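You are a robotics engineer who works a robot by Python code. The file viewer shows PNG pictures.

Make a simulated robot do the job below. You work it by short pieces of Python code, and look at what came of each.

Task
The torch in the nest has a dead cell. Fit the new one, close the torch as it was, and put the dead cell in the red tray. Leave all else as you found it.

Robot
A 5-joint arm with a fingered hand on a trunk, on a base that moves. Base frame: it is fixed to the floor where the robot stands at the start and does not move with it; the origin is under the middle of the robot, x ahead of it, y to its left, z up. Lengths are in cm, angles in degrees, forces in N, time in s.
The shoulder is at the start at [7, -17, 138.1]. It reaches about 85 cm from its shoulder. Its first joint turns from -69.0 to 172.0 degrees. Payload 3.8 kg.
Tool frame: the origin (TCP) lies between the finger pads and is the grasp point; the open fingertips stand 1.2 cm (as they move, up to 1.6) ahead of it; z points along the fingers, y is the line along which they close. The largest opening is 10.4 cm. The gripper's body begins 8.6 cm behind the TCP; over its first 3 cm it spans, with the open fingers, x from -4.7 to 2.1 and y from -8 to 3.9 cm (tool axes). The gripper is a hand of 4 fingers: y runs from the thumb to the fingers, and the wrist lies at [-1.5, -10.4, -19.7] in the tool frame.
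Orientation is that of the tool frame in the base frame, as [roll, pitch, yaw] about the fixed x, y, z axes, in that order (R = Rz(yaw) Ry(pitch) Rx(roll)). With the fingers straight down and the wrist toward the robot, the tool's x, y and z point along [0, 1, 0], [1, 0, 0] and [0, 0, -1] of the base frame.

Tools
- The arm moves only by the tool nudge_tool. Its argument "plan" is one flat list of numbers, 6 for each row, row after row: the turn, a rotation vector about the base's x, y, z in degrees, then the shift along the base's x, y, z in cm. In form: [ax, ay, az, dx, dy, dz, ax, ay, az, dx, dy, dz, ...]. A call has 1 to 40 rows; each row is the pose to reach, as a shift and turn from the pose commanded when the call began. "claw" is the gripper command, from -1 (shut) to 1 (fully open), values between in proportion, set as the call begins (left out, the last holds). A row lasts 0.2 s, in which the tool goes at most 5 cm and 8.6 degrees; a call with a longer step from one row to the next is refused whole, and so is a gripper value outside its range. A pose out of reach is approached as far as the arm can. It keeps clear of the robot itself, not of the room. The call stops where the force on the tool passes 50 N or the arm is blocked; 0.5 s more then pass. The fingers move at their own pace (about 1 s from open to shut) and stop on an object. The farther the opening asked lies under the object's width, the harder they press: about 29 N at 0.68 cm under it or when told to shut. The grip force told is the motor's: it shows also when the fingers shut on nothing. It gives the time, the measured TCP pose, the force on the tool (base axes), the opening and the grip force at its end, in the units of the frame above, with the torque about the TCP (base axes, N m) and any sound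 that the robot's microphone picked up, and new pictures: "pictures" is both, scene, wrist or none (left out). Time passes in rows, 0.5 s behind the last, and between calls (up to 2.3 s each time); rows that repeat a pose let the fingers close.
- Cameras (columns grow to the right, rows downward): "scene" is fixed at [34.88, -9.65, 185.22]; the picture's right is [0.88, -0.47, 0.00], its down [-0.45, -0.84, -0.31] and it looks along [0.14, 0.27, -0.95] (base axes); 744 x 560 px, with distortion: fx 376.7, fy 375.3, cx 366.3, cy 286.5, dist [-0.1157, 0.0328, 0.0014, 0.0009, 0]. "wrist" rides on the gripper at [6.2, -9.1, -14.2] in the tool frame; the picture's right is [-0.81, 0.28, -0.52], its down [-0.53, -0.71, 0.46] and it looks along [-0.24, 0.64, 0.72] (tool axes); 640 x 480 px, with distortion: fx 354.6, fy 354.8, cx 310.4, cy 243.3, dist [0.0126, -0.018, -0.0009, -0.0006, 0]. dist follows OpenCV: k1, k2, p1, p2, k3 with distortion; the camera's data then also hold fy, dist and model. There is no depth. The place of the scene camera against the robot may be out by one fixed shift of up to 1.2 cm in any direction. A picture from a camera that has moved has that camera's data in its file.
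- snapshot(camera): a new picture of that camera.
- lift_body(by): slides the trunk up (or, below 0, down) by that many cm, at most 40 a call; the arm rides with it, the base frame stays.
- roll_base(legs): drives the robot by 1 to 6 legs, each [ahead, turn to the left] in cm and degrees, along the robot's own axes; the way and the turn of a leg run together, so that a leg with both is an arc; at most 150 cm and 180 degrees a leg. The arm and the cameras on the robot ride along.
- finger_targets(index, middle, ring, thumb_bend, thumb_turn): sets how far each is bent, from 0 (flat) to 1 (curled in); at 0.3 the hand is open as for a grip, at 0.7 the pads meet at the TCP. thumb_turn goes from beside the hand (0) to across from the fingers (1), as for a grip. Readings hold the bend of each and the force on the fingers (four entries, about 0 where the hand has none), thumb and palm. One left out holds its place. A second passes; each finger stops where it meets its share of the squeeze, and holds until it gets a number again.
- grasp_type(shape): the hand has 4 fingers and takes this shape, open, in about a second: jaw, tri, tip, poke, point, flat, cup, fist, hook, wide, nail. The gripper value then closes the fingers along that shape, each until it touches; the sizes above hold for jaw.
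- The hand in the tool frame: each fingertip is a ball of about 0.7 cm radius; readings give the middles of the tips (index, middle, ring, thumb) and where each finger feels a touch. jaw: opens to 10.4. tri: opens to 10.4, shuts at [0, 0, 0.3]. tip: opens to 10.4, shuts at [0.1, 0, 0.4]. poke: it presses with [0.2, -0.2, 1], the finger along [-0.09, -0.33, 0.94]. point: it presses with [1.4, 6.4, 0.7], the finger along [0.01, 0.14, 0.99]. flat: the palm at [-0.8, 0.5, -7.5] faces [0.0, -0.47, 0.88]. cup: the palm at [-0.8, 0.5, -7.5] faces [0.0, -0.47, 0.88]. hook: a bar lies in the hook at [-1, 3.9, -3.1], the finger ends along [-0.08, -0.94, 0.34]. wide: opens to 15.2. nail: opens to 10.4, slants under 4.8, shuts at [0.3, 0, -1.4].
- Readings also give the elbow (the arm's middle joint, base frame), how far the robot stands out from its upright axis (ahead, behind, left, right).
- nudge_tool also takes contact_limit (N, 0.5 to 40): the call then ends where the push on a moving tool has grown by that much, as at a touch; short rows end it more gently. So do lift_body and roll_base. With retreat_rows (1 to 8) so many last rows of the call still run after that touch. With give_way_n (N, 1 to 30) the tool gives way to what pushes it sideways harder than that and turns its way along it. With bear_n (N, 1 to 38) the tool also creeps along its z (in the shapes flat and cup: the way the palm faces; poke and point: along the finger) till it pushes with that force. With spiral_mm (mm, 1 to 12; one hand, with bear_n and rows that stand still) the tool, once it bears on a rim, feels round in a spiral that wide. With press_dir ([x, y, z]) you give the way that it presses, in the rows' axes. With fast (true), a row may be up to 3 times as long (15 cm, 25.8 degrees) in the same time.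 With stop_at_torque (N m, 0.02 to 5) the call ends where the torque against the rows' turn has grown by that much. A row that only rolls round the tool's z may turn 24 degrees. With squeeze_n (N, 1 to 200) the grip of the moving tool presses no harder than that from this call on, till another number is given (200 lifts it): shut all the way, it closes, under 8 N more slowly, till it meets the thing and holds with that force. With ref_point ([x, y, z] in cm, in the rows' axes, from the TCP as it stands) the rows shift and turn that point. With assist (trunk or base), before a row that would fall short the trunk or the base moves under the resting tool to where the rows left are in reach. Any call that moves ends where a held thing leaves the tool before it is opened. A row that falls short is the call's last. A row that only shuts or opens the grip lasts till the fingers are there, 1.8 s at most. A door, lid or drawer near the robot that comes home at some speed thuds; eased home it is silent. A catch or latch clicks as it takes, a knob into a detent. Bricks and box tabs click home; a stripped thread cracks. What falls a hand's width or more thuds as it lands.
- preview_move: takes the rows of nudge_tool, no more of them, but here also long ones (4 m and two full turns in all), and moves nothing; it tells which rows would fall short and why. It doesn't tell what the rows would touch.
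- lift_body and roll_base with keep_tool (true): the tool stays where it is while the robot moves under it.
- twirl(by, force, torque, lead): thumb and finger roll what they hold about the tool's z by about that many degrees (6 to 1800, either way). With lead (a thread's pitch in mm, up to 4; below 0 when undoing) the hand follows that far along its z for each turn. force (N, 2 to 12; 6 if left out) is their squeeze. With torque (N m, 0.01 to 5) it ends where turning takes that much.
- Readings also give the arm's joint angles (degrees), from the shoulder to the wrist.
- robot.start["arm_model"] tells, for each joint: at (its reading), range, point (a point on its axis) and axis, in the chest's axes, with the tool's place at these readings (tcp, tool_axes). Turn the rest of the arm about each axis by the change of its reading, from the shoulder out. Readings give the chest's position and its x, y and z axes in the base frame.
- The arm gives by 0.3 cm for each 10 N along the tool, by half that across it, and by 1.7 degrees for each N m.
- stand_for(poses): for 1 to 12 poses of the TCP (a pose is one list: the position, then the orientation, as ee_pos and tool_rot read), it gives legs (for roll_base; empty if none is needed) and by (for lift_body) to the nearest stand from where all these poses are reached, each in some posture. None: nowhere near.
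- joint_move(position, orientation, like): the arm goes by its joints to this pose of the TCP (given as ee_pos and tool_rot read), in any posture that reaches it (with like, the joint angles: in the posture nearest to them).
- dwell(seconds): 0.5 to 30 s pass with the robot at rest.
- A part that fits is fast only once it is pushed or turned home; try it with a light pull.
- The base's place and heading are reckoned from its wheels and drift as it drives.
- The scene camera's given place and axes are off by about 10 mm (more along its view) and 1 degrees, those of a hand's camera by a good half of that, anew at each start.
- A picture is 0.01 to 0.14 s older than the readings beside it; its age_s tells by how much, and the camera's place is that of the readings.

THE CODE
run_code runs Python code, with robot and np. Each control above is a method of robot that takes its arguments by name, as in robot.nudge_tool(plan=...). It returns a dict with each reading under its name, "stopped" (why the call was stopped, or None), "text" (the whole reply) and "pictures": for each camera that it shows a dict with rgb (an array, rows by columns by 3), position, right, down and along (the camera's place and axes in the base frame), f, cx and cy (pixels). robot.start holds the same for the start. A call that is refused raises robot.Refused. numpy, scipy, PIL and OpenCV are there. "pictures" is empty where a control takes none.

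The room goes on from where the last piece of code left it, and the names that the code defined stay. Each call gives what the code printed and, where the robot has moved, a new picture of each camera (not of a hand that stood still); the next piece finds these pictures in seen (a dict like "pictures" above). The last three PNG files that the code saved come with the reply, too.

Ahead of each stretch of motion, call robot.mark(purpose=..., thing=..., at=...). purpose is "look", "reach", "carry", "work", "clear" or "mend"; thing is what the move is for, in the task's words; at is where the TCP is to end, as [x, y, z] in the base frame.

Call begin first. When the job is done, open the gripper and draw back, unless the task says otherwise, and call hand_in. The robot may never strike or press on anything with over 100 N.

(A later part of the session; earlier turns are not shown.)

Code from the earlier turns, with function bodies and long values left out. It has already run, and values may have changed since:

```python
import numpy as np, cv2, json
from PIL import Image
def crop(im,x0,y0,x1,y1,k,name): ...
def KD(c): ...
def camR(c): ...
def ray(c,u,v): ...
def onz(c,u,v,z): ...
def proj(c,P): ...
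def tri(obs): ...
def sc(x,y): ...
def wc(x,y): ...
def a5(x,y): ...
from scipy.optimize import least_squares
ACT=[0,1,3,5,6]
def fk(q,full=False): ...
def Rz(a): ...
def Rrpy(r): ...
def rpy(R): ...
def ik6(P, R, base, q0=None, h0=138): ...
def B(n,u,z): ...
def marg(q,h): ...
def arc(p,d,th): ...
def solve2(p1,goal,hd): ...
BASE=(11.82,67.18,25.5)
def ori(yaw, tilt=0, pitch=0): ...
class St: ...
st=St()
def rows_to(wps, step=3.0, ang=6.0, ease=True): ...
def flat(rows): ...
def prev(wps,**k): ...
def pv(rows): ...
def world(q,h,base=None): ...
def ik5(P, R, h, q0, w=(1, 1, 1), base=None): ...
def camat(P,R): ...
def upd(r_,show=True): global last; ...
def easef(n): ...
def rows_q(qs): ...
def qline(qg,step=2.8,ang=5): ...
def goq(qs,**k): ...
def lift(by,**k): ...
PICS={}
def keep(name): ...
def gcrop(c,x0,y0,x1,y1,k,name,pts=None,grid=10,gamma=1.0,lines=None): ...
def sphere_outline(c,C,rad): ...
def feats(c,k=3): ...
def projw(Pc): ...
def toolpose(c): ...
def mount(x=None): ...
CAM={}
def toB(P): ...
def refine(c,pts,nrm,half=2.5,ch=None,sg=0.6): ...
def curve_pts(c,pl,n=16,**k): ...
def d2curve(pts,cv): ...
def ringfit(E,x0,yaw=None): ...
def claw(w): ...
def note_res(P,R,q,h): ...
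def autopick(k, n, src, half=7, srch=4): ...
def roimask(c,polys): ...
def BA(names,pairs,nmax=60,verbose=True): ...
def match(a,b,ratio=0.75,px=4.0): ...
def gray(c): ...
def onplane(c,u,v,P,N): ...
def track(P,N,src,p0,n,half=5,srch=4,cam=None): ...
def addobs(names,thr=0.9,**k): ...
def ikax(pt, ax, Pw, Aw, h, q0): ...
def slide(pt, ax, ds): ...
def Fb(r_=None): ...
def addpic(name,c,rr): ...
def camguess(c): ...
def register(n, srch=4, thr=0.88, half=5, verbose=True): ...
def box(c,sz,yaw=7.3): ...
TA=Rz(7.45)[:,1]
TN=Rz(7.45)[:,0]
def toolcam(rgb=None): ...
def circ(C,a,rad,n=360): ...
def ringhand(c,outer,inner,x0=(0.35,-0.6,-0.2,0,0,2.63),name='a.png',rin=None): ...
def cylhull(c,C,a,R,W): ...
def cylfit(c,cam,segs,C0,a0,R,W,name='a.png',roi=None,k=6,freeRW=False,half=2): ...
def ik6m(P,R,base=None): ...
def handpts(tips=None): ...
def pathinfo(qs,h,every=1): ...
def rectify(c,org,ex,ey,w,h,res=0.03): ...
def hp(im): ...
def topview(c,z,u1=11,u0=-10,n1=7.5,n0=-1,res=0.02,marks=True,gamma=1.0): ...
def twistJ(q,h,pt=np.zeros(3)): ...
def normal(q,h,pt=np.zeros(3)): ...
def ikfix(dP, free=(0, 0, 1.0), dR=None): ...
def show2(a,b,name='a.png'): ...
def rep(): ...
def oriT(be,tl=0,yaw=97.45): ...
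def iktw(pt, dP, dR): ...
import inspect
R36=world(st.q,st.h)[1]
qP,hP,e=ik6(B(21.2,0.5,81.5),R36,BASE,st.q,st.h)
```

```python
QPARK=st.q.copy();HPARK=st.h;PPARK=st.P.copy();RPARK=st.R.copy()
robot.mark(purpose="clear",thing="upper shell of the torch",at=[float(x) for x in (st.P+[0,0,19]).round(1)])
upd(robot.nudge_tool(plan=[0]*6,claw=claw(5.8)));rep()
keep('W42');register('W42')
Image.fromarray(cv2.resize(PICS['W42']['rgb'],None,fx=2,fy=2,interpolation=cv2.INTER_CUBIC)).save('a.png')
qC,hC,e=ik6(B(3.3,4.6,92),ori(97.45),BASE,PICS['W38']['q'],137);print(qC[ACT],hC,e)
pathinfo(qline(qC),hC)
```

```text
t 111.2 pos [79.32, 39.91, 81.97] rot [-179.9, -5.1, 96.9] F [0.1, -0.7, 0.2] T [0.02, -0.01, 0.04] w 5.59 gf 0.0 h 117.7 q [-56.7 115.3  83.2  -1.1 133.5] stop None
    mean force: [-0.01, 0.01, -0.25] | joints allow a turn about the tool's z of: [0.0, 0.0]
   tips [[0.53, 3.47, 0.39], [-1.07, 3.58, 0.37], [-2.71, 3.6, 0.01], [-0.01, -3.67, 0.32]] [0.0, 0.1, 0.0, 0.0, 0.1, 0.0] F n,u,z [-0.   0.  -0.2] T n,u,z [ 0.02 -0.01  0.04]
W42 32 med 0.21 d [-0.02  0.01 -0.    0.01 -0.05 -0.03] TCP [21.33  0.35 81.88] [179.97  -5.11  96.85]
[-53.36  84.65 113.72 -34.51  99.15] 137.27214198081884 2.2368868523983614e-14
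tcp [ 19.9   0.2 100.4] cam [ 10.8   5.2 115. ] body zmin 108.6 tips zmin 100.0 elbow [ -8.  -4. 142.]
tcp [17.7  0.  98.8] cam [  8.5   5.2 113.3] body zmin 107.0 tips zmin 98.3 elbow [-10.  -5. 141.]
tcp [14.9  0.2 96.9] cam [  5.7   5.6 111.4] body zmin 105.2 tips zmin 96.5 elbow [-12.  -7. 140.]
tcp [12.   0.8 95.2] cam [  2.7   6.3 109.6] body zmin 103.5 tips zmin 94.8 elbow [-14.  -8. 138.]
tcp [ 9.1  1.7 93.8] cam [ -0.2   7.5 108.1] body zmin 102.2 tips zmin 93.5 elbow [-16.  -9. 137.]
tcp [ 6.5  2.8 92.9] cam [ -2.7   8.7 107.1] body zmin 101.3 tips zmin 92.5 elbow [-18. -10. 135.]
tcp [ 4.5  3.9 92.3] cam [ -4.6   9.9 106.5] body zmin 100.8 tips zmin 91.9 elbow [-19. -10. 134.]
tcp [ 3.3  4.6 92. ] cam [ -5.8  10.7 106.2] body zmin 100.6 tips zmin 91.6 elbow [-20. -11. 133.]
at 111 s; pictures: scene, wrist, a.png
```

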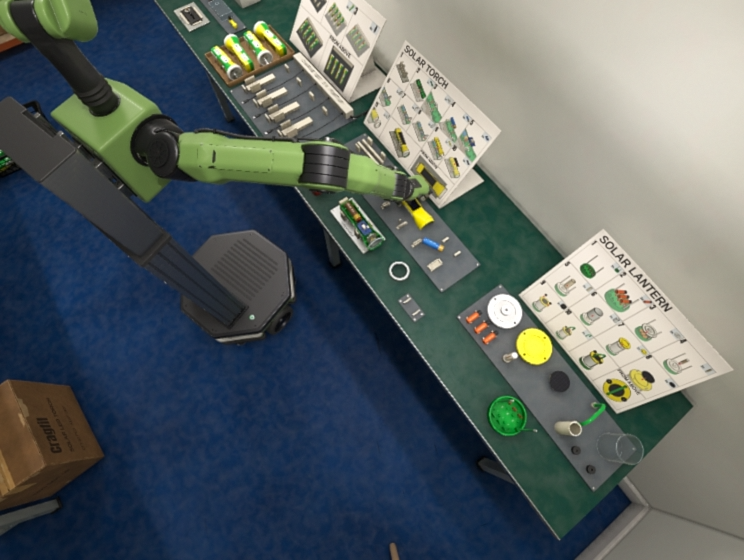

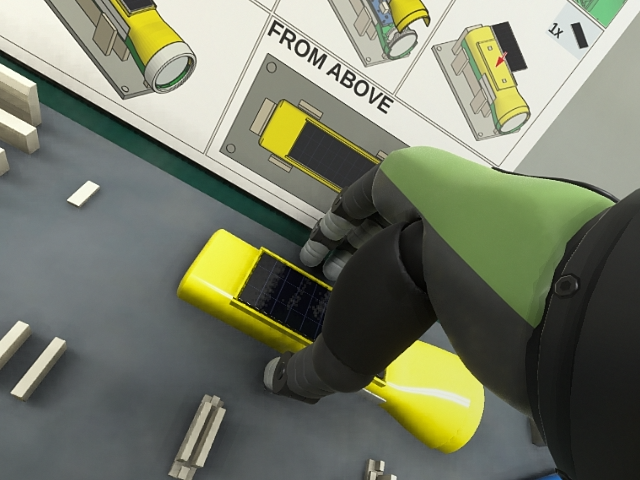

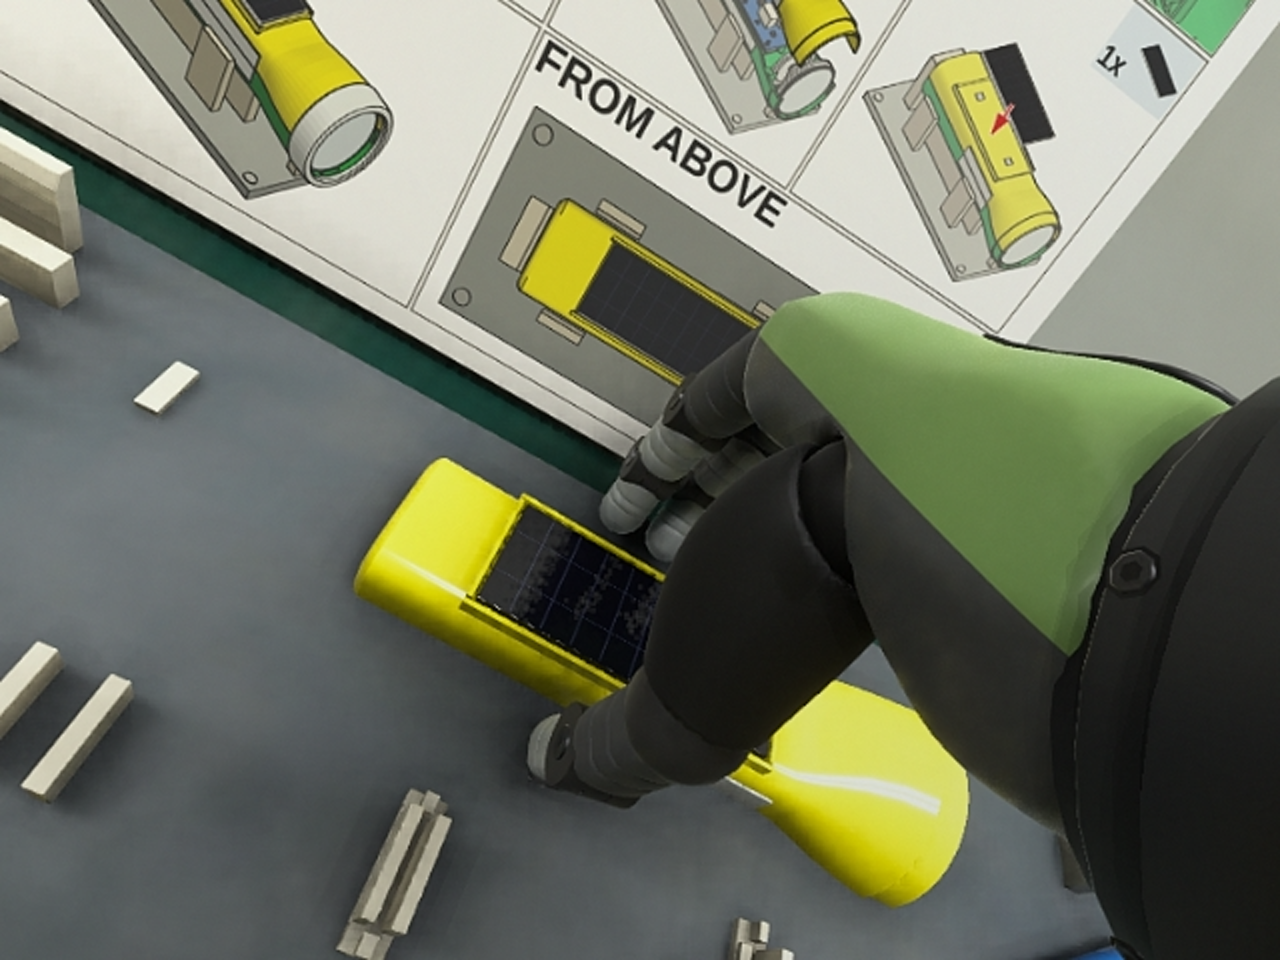

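```python
qC,hC,e=ik6(B(3.3,4.0,90.5),ori(97.45),BASE,PICS['W38']['q'],137)
lift(hC-st.h)
robot.mark(purpose="reach",thing="dead cell",at=[float(x) for x in B(3.3,4.6,85).round(1)])
qs=qline(qC)
for q in qs: print(toB(world(q,st.h)[0]).round(1),end=' ')
goq(qs[:5]);keep('W43');register('W43')
goq(qline(qC));keep('W44');register('W44')
Image.fromarray(cv2.resize(PICS['W43']['rgb'],None,fx=2,fy=2,interpolation=cv2.INTER_CUBIC)).save('a.png')
Image.fromarray(cv2.resize(PICS['W44']['rgb'],None,fx=2,fy=2,interpolation=cv2.INTER_CUBIC)).save('b.png')
```

```text
t 113.9 pos [79.24, 39.82, 100.28] rot [-180.0, -5.2, 96.9] F [0.5, -1.7, 0.4] T [0.01, -0.03, 0.03] w 5.57 gf 0.0 h 136.08 q [-56.6 115.2  83.2  -1.  133.4] stop None
[19.9  0.1 99.2] [17.7 -0.1 97.6] [14.9 -0.1 95.7] [12.   0.4 94. ] [ 9.1  1.2 92.5] [ 6.5  2.3 91.4] [ 4.5  3.3 90.7] [ 3.3  4.  90.4] t 115.4 pos [67.21, 39.18, 92.6] rot [179.3, -1.7, 96.8] F [0.0, 1.4, 1.1] T [0.02, -0.05, 0.01] w 5.57 gf 0.1 h 136.11 q [-54.2  94.4 102.4 -22.4 110.4] stop None
    joints allow a turn about the tool's z of: [10.0, -20.0]
W43 73 med 0.13 d [-0.05  0.03  0.   -0.02  0.06  0.01] TCP [ 9.2   1.09 92.57] [179.43  -1.75  96.79]
t 116.5 pos [60.69, 41.48, 90.41] rot [-179.9, 0.1, 97.6] F [0.4, 0.5, 0.2] T [0.02, 0.01, -0.01] w 5.57 gf 0.1 h 136.12 q [-53.2  83.3 112.7 -33.5  97.6] stop None
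    joints allow a turn about the tool's z of: [0.0, 0.0]
W44 82 med 0.10 d [ 0.01 -0.04  0.07 -0.04 -0.01 -0.06] TCP [ 3.13  4.02 90.4 ] [-179.86    0.13   97.49]
at 117 s; pictures: scene, wrist, a.png, b.png
```

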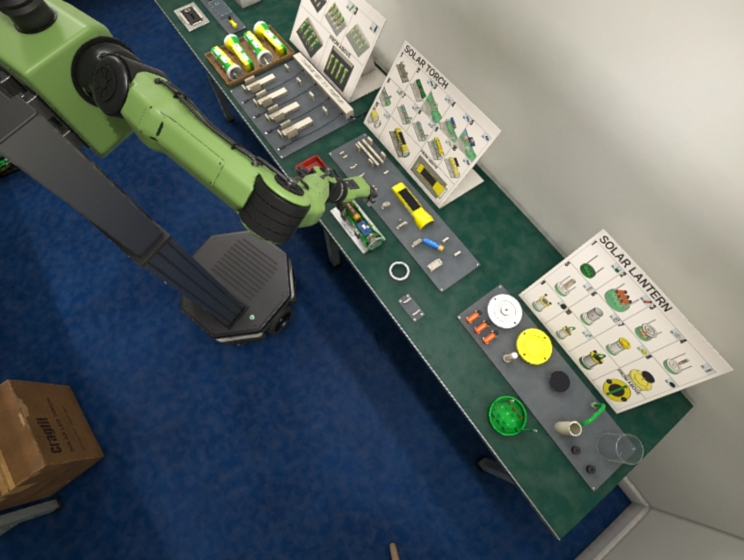

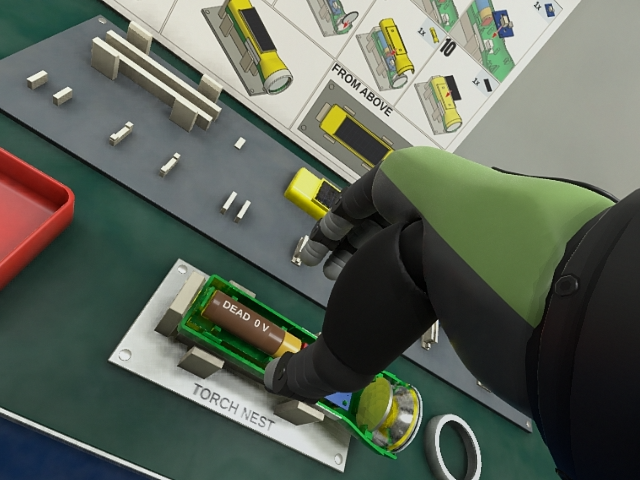

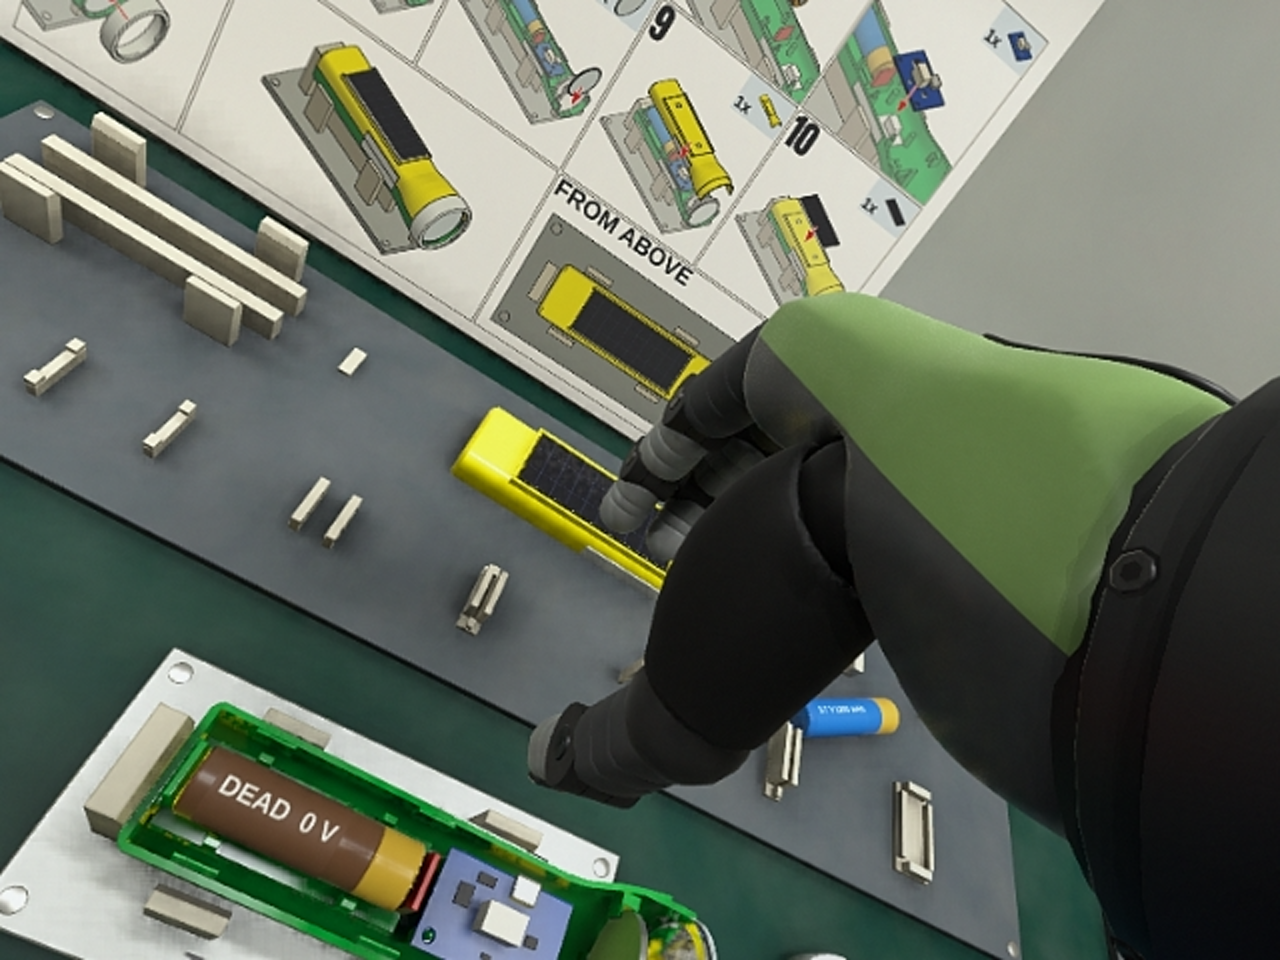

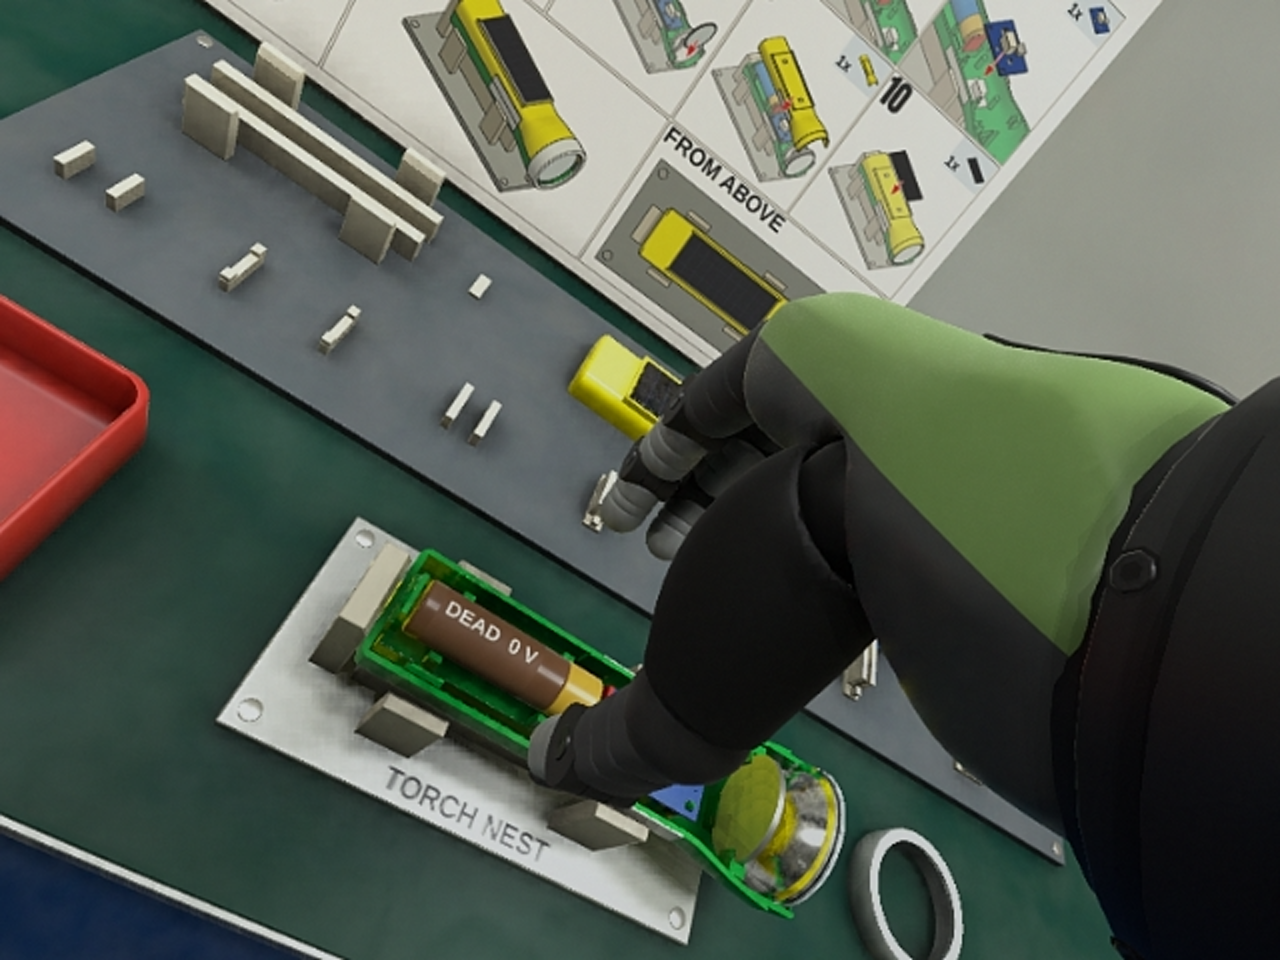

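```python
gcrop(PICS['W43'],40,340,300,480,5,'a.png',gamma=0.7)
gcrop(PICS['W44'],160,255,340,385,7,'b.png',gamma=0.7)
a=topview(CAM['W43'],84.53,u1=11,u0=-4,n1=6.5,n0=0,res=0.0125,gamma=0.7);b=topview(CAM['W44'],84.53,u1=11,u0=-4,n1=6.5,n0=0,res=0.0125,gamma=0.7)
Image.fromarray(np.vstack([a,b])).save('c.png')
```

```text
at 117 s; pictures: a.png, b.png, c.png
```

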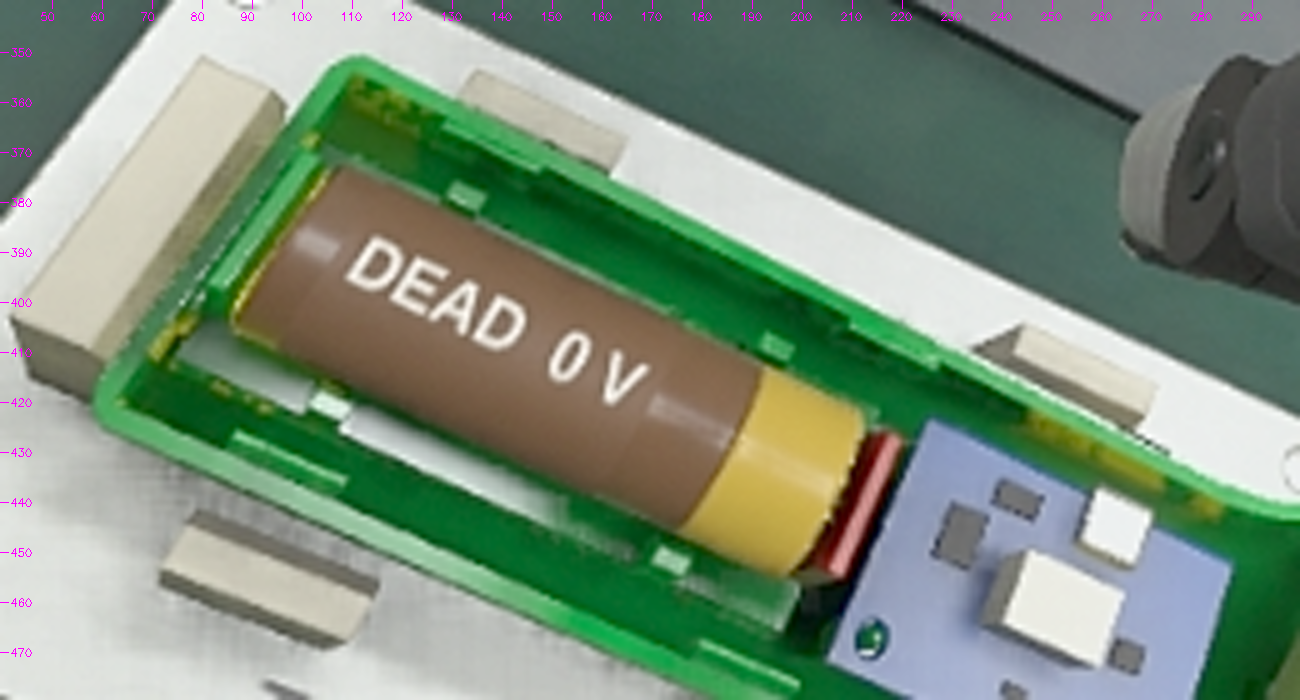

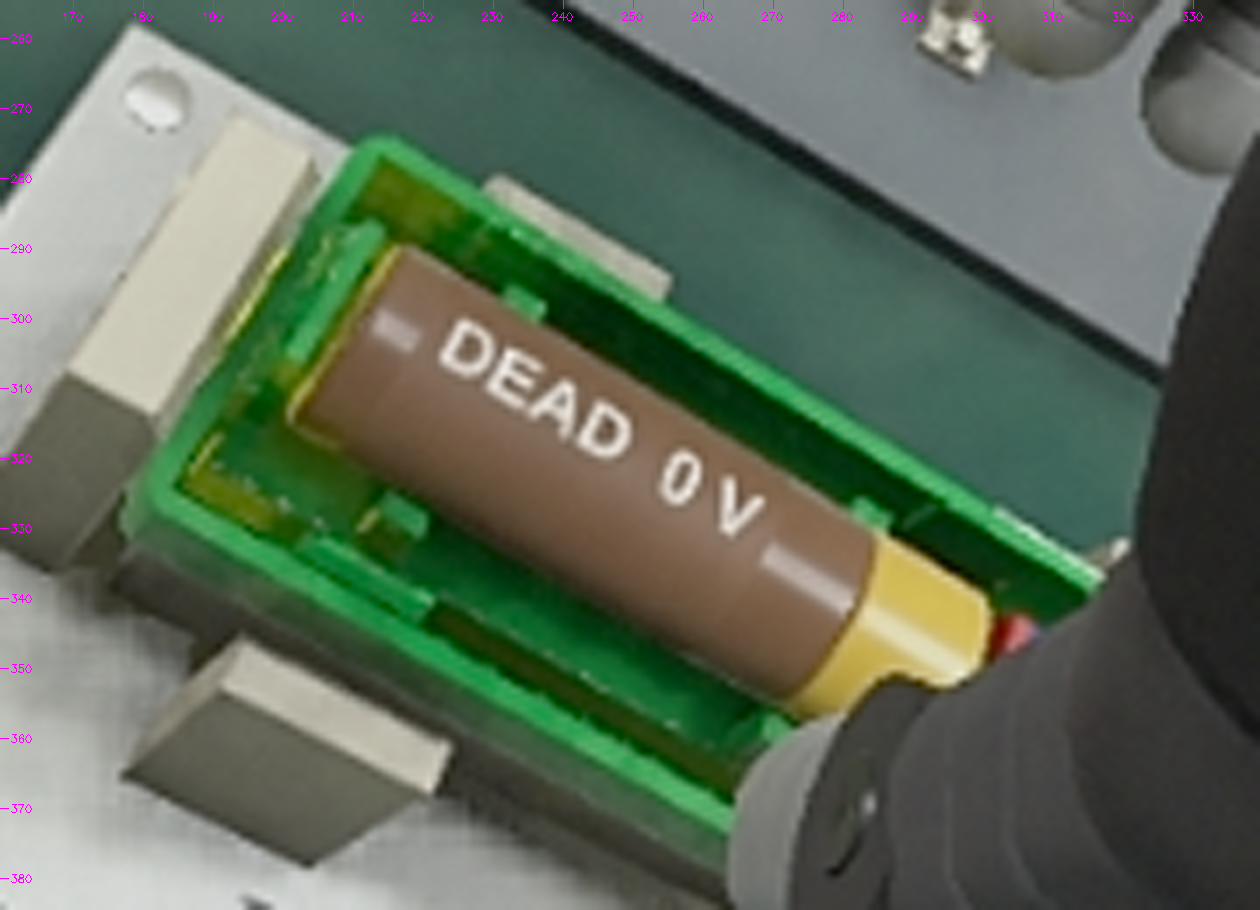

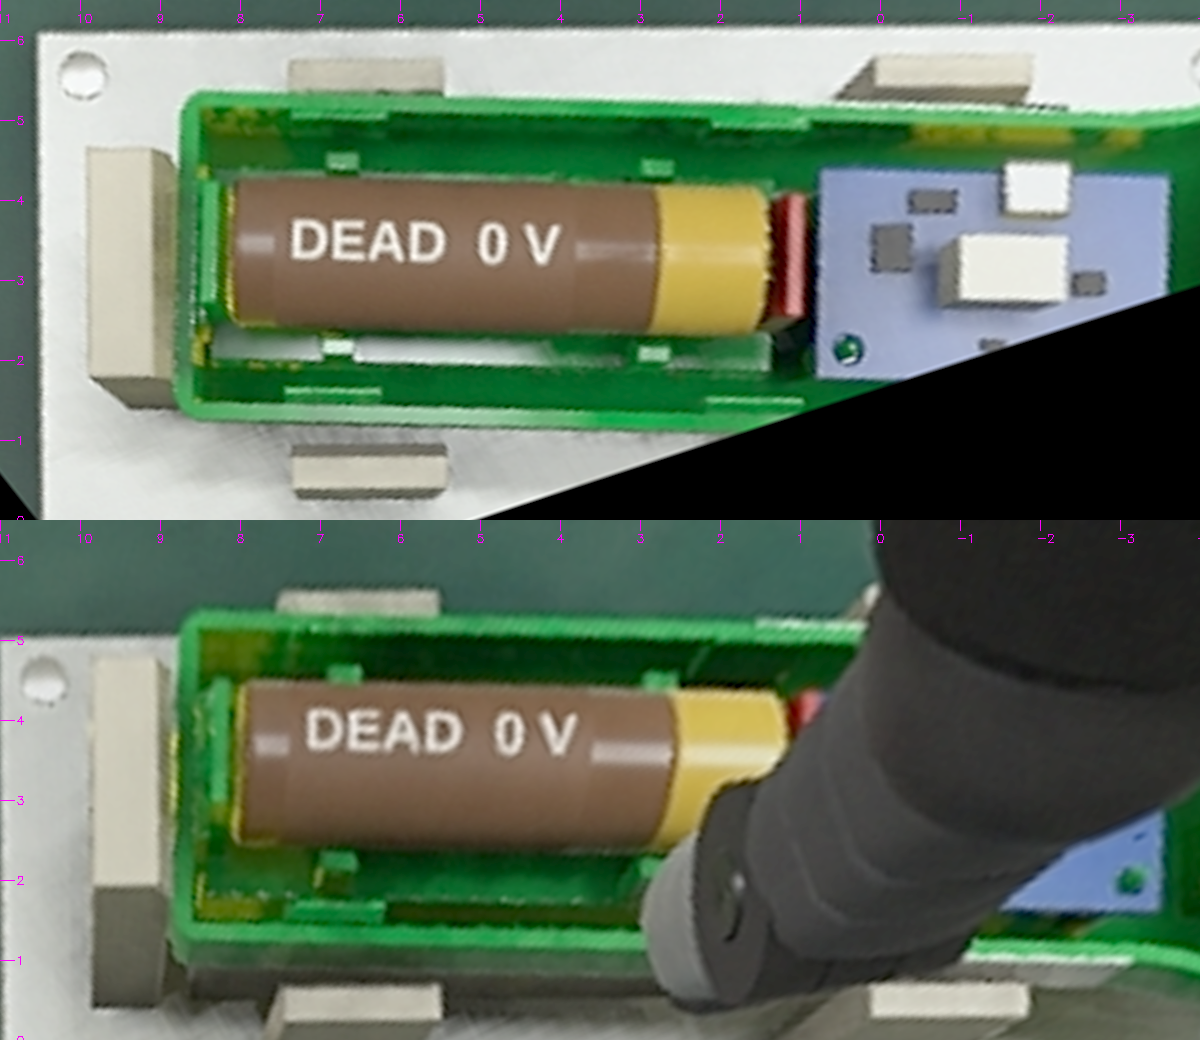

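```python
def linefit_cyl(views,n0,z0,R=0.9,free_R=True):
    # views: list of (name, [polyline,...]) silhouettes of a cylinder that runs about along u
    data=[]
    for nm,pls in views:
        for pl in pls:
            e=curve_pts(PICS[nm],pl,n=14,half=2);data.append((nm,e))
    def res(x):
        A=B(x[0],8,x[1]);Bb=B(x[2],1.5,x[3]);a=(Bb-A)/np.linalg.norm(Bb-A);out=[]
        for nm,e in data:
            c=CAM[nm]
            for p in e:
                d=ray(c,p);d=np.ravel(d);m=np.cross(d,a);m/=np.linalg.norm(m)
                out.append(abs((c['position']-A)@m)-(x[4] if free_R else R))
        return np.array(out)
    o=least_squares(res,[n0,z0,n0,z0,R],loss='soft_l1',f_scale=0.02)
    return o.x,np.sqrt(np.mean(o.fun**2)),data
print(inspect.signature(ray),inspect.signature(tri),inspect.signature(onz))
```

```text
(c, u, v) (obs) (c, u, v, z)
at 117 s; pictures: none, as the robot has not moved
```

```python
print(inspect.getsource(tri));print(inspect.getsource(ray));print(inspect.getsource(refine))
def A43(x,y): return (40+(x+.5)/5-.5,340+(y+.5)/5-.5)
def A44(x,y): return (160+(x+.5)/7-.5,255+(y+.5)/7-.5)
def linefit_cyl(views,n0,z0,R=0.9,free_R=True):
    data=[]
    for nm,pls in views:
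        for pl in pls:
            e=curve_pts(PICS[nm],pl,n=14,half=2);data.append((nm,e))
    def res(x):
        A=B(x[0],8,x[1]);Bb=B(x[2],1.5,x[3]);a=(Bb-A)/np.linalg.norm(Bb-A);out=[]
        for nm,e in data:
            c=CAM[nm]
            for p in e:
                d=np.ravel(ray(c,*p));m=np.cross(d,a);m/=np.linalg.norm(m)
                out.append(abs((c['position']-A)@m)-(x[4] if free_R else R))
        return np.array(out)
    o=least_squares(res,[n0,z0,n0,z0,R],loss='soft_l1',f_scale=0.02)
    return o.x,np.sqrt(np.mean(o.fun**2)),data
views=[('W43',[[A43(365,172),A43(745,360)],[A43(775,375),A43(850,410)],[A43(290,355),A43(670,520)],[A43(700,535),A43(780,570)]]),
       ('W44',[[A44(420,250),A44(855,520)],[A44(890,542),A44(970,590)],[A44(350,455),A44(770,695)]])]
x,rms,data=linefit_cyl(views,3.3,84.5);print(x,rms)
for nm,(p,q) in dict(postTF=((465,197),(525,302)),postTN=((330,406),(405,517)),postHF=((777,345),(872,513)),postHN=((672,560),(770,728)),
                     plateF=((308,155),(372,230)),plateN=((218,288),(295,355)),redF=((888,437),(1018,625)),D=((368,265),(468,350)),V=((630,385),(742,512))).items():
    r_=tri([(CAM['W43'],*A43(*p)),(CAM['W44'],*A44(*q))]);print(nm,toB(r_[0] if isinstance(r_,tuple) else r_).round(2))
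```

```text
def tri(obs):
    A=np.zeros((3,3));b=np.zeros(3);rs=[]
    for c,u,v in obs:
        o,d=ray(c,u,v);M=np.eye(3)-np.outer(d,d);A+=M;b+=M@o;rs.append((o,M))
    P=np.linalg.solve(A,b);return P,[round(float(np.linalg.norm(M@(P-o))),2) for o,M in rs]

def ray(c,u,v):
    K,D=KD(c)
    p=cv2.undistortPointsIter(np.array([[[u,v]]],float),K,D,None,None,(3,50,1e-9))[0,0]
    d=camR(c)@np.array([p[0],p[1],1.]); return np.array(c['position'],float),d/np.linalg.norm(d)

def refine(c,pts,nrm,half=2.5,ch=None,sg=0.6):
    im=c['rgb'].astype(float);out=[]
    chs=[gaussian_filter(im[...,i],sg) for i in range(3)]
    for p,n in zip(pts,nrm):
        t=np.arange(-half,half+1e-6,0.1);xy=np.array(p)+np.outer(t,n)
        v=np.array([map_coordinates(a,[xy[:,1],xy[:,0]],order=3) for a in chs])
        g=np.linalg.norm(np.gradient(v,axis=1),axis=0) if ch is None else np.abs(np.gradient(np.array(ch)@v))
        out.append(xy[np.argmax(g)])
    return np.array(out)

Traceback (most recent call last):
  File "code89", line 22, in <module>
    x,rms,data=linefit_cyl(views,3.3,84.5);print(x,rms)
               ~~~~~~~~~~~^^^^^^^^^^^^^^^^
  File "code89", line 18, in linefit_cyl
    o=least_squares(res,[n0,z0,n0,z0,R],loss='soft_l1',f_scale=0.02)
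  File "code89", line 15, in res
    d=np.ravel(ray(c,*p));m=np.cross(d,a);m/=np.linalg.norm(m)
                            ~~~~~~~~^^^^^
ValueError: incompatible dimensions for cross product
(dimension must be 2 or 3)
at 117 s; pictures: none, as the robot has not moved
```

```python
def linefit_cyl(views,n0,z0,R=0.9,free_R=True):
    data=[]
    for nm,pls in views:
        for pl in pls:
            e=curve_pts(PICS[nm],pl,n=14,half=2);data.append((nm,e,np.array([ray(CAM[nm],*p)[1] for p in e])))
    def res(x):
        A=B(x[0],8,x[1]);Bb=B(x[2],1.5,x[3]);a=(Bb-A)/np.linalg.norm(Bb-A);out=[]
        for nm,e,d in data:
            m=np.cross(d,a);m/=np.linalg.norm(m,axis=1)[:,None]
            out+=list(abs(m@(CAM[nm]['position']-A))-(x[4] if free_R else R))
        return np.array(out)
    o=least_squares(res,[n0,z0,n0,z0,R],loss='soft_l1',f_scale=0.02)
    return o.x,np.sqrt(np.mean(o.fun**2)),data
x,rms,data=linefit_cyl(views,3.3,84.5);print(x,rms)
for nm,(p,q) in dict(postTF=((465,197),(525,302)),postTN=((330,406),(405,517)),postHF=((777,345),(872,513)),postHN=((672,560),(770,728)),
                     plateF=((308,155),(372,230)),plateN=((218,288),(295,355)),redF=((888,437),(1018,625)),D=((368,265),(468,350)),V=((630,385),(742,512)),
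                     rimcornerF=((360,68),(380,150)),rimcornerN=((108,408),(160,497))).items():
    r_=tri([(CAM['W43'],*A43(*p)),(CAM['W44'],*A44(*q))]);print(nm,toB(r_[0]).round(2),r_[1])
```

```text
[ 3.37 84.8   3.18 84.8   0.91] 0.041939883583458765
postTF [ 4.41  6.73 84.85] [0.01, 0.01]
postTN [ 2.14  6.78 84.73] [0.0, 0.0]
postHF [ 4.37  2.83 84.79] [0.0, 0.0]
postHN [ 2.12  2.88 84.55] [0.06, 0.06]
plateF [ 4.04  8.32 85.3 ] [0.02, 0.02]
plateN [ 2.61  8.33 85.42] [0.02, 0.02]
redF [ 3.85  1.29 85.33] [0.03, 0.03]
D [ 3.23  7.17 85.86] [0.03, 0.03]
V [ 3.26  4.26 85.66] [0.03, 0.03]
rimcornerF [ 5.3   8.51 84.31] [0.03, 0.03]
rimcornerN [ 1.43  8.62 84.36] [0.0, 0.0]
at 117 s; pictures: none, as the robot has not moved
```

```python
import linecache
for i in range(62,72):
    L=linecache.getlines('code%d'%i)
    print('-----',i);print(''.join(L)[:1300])
Image.fromarray(np.vstack([np.hstack([gcrop(PICS[a],160,200,500,460,2,None,grid=0,gamma=.8) for a in r_]) for r_ in (['W31','W32'],['W33','W34'])])).save('a.png')
```

```text
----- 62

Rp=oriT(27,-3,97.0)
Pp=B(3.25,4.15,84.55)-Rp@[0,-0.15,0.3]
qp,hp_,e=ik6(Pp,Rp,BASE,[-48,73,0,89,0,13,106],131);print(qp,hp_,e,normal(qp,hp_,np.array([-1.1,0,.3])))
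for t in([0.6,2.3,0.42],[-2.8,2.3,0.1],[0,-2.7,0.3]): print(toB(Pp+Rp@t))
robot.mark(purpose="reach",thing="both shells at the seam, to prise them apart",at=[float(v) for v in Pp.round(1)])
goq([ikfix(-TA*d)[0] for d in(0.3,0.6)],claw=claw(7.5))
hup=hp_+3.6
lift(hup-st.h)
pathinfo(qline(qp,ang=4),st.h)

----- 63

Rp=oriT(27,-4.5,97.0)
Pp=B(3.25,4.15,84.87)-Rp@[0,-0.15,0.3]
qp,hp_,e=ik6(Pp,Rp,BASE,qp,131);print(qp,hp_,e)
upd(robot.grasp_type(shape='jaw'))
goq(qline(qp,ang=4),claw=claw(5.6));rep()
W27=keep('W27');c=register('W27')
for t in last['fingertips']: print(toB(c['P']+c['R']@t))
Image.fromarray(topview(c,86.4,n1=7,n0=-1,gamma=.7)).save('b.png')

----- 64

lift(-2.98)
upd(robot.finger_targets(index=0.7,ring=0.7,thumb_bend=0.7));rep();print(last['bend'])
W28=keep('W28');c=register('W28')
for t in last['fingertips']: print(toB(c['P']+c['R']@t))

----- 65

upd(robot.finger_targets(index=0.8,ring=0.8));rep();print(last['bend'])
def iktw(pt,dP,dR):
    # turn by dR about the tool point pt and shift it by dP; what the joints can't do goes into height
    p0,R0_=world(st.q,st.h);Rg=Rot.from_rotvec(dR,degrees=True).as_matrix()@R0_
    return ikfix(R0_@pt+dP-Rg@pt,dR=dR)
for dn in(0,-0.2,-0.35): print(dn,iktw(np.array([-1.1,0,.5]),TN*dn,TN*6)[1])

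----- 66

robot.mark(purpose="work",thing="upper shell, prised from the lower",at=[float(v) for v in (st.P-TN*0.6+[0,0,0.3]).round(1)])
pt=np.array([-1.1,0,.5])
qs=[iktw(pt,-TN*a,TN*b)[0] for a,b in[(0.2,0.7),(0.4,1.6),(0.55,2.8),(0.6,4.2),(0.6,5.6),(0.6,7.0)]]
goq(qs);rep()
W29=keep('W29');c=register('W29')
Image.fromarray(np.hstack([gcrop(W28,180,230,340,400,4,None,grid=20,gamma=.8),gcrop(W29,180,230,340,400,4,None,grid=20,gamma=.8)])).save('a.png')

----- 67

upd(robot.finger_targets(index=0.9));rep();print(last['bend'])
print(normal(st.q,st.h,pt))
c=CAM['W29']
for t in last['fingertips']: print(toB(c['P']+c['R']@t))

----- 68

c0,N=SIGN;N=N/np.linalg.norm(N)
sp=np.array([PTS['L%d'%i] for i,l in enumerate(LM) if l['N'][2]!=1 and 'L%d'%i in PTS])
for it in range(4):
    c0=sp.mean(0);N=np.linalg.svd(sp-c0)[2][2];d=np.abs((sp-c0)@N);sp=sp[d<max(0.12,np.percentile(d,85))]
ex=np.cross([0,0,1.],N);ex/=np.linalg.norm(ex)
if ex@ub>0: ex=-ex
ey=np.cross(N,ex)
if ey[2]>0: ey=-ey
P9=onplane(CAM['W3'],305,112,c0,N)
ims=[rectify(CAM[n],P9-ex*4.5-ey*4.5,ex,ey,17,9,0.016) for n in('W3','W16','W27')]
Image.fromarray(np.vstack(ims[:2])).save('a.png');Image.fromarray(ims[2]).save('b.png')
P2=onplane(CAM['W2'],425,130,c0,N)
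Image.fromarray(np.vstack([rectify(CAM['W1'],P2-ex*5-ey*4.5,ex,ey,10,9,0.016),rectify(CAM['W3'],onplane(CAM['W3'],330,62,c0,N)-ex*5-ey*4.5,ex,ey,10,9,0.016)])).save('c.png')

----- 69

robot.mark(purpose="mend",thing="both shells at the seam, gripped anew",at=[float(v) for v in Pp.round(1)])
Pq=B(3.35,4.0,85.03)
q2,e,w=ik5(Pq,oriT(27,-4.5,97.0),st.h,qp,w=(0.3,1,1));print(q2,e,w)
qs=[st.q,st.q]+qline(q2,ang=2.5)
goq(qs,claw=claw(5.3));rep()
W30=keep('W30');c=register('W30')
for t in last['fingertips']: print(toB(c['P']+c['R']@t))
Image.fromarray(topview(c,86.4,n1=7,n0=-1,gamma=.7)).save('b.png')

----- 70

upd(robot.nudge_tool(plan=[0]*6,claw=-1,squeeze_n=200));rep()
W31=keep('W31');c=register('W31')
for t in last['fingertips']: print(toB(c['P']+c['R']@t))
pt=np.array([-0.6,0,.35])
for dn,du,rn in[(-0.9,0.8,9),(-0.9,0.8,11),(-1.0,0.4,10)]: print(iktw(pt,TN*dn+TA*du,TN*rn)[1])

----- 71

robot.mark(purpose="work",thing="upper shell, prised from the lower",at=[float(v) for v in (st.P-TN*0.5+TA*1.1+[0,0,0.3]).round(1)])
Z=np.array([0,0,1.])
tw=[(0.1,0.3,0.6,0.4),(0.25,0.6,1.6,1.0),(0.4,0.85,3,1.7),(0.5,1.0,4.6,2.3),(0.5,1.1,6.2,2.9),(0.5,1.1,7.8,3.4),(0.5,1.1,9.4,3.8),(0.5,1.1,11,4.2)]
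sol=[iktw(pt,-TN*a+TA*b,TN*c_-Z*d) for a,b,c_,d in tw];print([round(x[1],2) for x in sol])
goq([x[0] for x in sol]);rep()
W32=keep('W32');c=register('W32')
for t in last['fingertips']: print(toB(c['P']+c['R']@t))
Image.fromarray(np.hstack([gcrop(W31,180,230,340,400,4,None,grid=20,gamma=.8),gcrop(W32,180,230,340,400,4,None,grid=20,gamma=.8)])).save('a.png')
at 117 s; pictures: a.png
```

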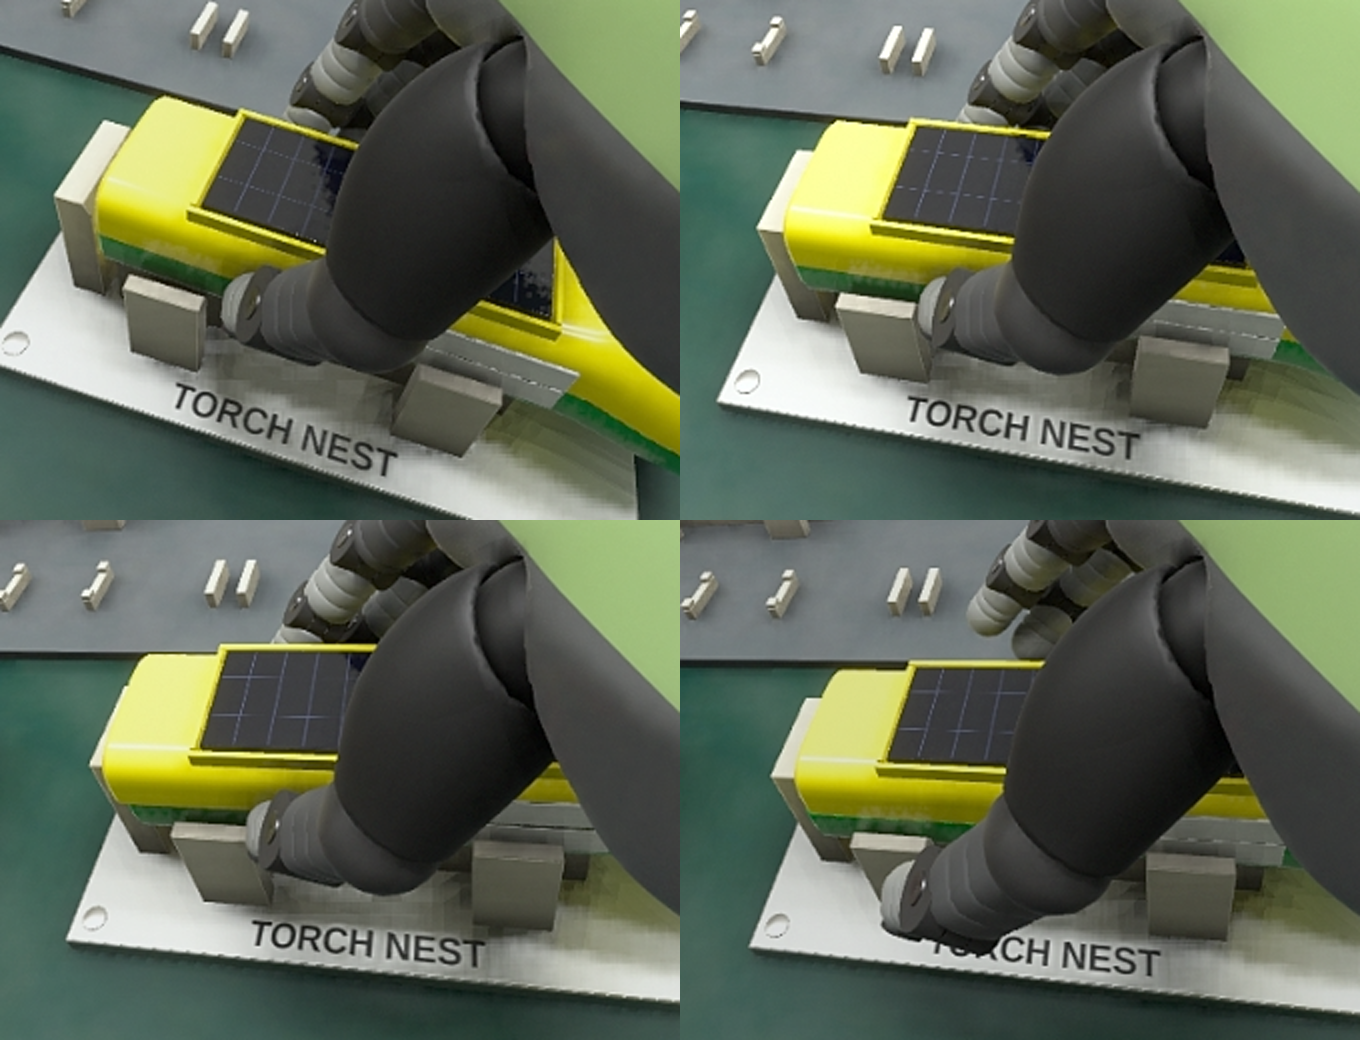

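```python
Rg=oriT(0,0,95.3);Pg=B(3.29,5.4,85.55)
qg,hg,e=ik6(Pg,Rg,BASE,st.q,st.h);print(qg[ACT],hg,e)
ringpt=np.array([-2.75,1.45,0.03])
c=normal(qg,hg,ringpt);print('normal: v n,u,z',c[:3]@TN,c[:3]@TA,c[2],' w n,u,z',c[3:]@TN,c[3:]@TA,c[5])
T=dict(index=[0.6,1.6,0.4],middle=[-1.1,1.6,0.4],ring=ringpt,thumb=[0,-1.6,0.3])
for k,t in T.items(): print(k,toB(Pg+Rg@t).round(2))
print(toB(world(qg,st.h)[0]))
```

```text
[-54.1   87.02 116.33 -38.34 103.35] 130.0335920327709 1.7170868227227514e-14
normal: v n,u,z -0.6880873583303739 -0.6066026592460089 1.0  w n,u,z 0.2662198001761291 -0.09148874832084176 0.1681768524177332
index [ 4.91  5.95 85.15]
middle [ 4.86  4.25 85.15]
ring [ 4.66  2.61 85.52]
thumb [ 1.69  5.45 85.25]
[ 3.29  5.4  91.64]
at 117 s; pictures: none, as the robot has not moved
```

```python
print(normal(qg,hg,ringpt))
for be in(-10,-5,0,5,10,15):
    R_=oriT(be,0,95.3);P_=Pg+Rg@ringpt-R_@ringpt
    q,h,e=ik6(P_,R_,BASE,qg,hg);print(be,q[ACT].round(1),round(h,2),normal(q,h,ringpt).round(3))
for tl in(-10,-5,5,10):
    R_=oriT(0,tl,95.3);P_=Pg+Rg@ringpt-R_@ringpt
    q,h,e=ik6(P_,R_,BASE,qg,hg);print('tl',tl,q[ACT].round(1),round(h,2),normal(q,h,ringpt).round(3))
```

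```text
[-0.6  -0.69  1.    0.28 -0.06  0.17]
-10 [-60.9 101.6 122.5 -52.6 113.2] 127.55 [-0.04 -0.46  1.    0.17  0.41 -0.  ]
-5 [-56.7  93.2 119.8 -45.7 107. ] 128.65 [-0.38 -0.66  1.    0.27  0.14  0.14]
0 [-54.1  87.  116.3 -38.3 103.3] 130.03 [-0.6  -0.69  1.    0.28 -0.06  0.17]
5 [-52.4  82.5 112.5 -30.8 101.6] 131.35 [-0.72 -0.64  1.    0.24 -0.17  0.14]
10 [-51.2  79.2 108.6 -23.1 101.2] 132.44 [-0.78 -0.56  1.    0.18 -0.23  0.08]
15 [-50.3  76.6 104.7 -15.5 101.6] 133.24 [-0.79 -0.47  1.    0.12 -0.25  0.02]
tl -10 [-22.   32.   75.3 -12.   43.6] 148.7 [-5.52  2.75  1.   -4.41 -6.04 -4.27]
tl -5 [-44.1  67.2 113.3 -37.6  82. ] 132.23 [-1.76 -1.03  1.    0.25 -1.13  0.22]
tl 5 [-61.5  99.9 114.4 -35.3 117.4] 130.54 [-0.27 -0.45  1.    0.14  0.21  0.05]
tl 10 [-66.  106.6 111.3 -30.7 124.6] 131.61 [-0.18 -0.32  1.    0.03  0.28 -0.01]
at 117 s; pictures: none, as the robot has not moved
```

```python
Rg=oriT(1.5,0,95.3);Pg=B(3.37,5.3,85.55)
qg,hg,e=ik6(Pg,Rg,BASE,st.q,st.h);print(qg[ACT],hg,e)
robot.mark(purpose="reach",thing="dead cell",at=[float(x) for x in Pg.round(1)])
goq(qline(qg,step=0.7),claw=claw(2.1));rep()
lift(86.85-st.P[2]);rep()
W45=keep('W45');c=register('W45')
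for t in last['fingertips']: print(toB(c['P']+c['R']@t))
gcrop(W45,160,220,380,400,5,'a.png',grid=20,gamma=.7)
```

```text
[-53.54  85.62 114.96 -35.83 102.76] 130.38928495197547 2.9497893916382026e-14
t 117.6 pos [61.0, 42.66, 91.26] rot [-179.6, -1.6, 95.4] F [-0.1, -0.4, -1.0] T [0.02, 0.0, -0.01] w 2.38 gf 7.7 h 136.12 q [-54.   86.4 114.8 -35.5 103.6] stop None
    joints allow a turn about the tool's z of: [0.0, 0.0]
   tips [[0.6, 1.6, 0.34], [-1.1, 1.81, 0.29], [-2.73, 1.89, 0.06], [0.07, -1.65, 0.25]] [0.1, 0.0, 0.1, 0.0, 0.0, 0.1] F n,u,z [-0.2 -0.4 -1. ] T n,u,z [ 0.02 -0.   -0.01]
t 118.7 pos [60.9, 42.54, 86.8] rot [-179.7, -1.7, 95.4] F [0.0, -0.2, -0.4] T [0.03, -0.02, -0.03] w 1.95 gf 0.0 h 131.79 q [-53.7  86.  114.7 -35.3 103.2] stop None
   tips [[0.56, 1.85, 0.33], [-1.12, 1.69, 0.41], [-2.73, 1.89, 0.06], [-0.05, -1.87, 0.26]] [0.0, 0.0, 0.0, 0.0, 0.0, 0.0] F n,u,z [-0.  -0.2 -0.4] T n,u,z [ 0.03 -0.02 -0.03]
W45 76 med 0.19 d [-0.04  0.07  0.05 -0.07 -0.02 -0.03] TCP [ 3.45  5.22 86.95] [-179.78   -1.58   95.37]
[ 5.31  5.74 86.62]
[ 5.1   4.07 86.5 ]
[ 5.26  2.44 86.8 ]
[ 1.58  5.23 86.69]
at 119 s; pictures: scene, wrist, a.png
```

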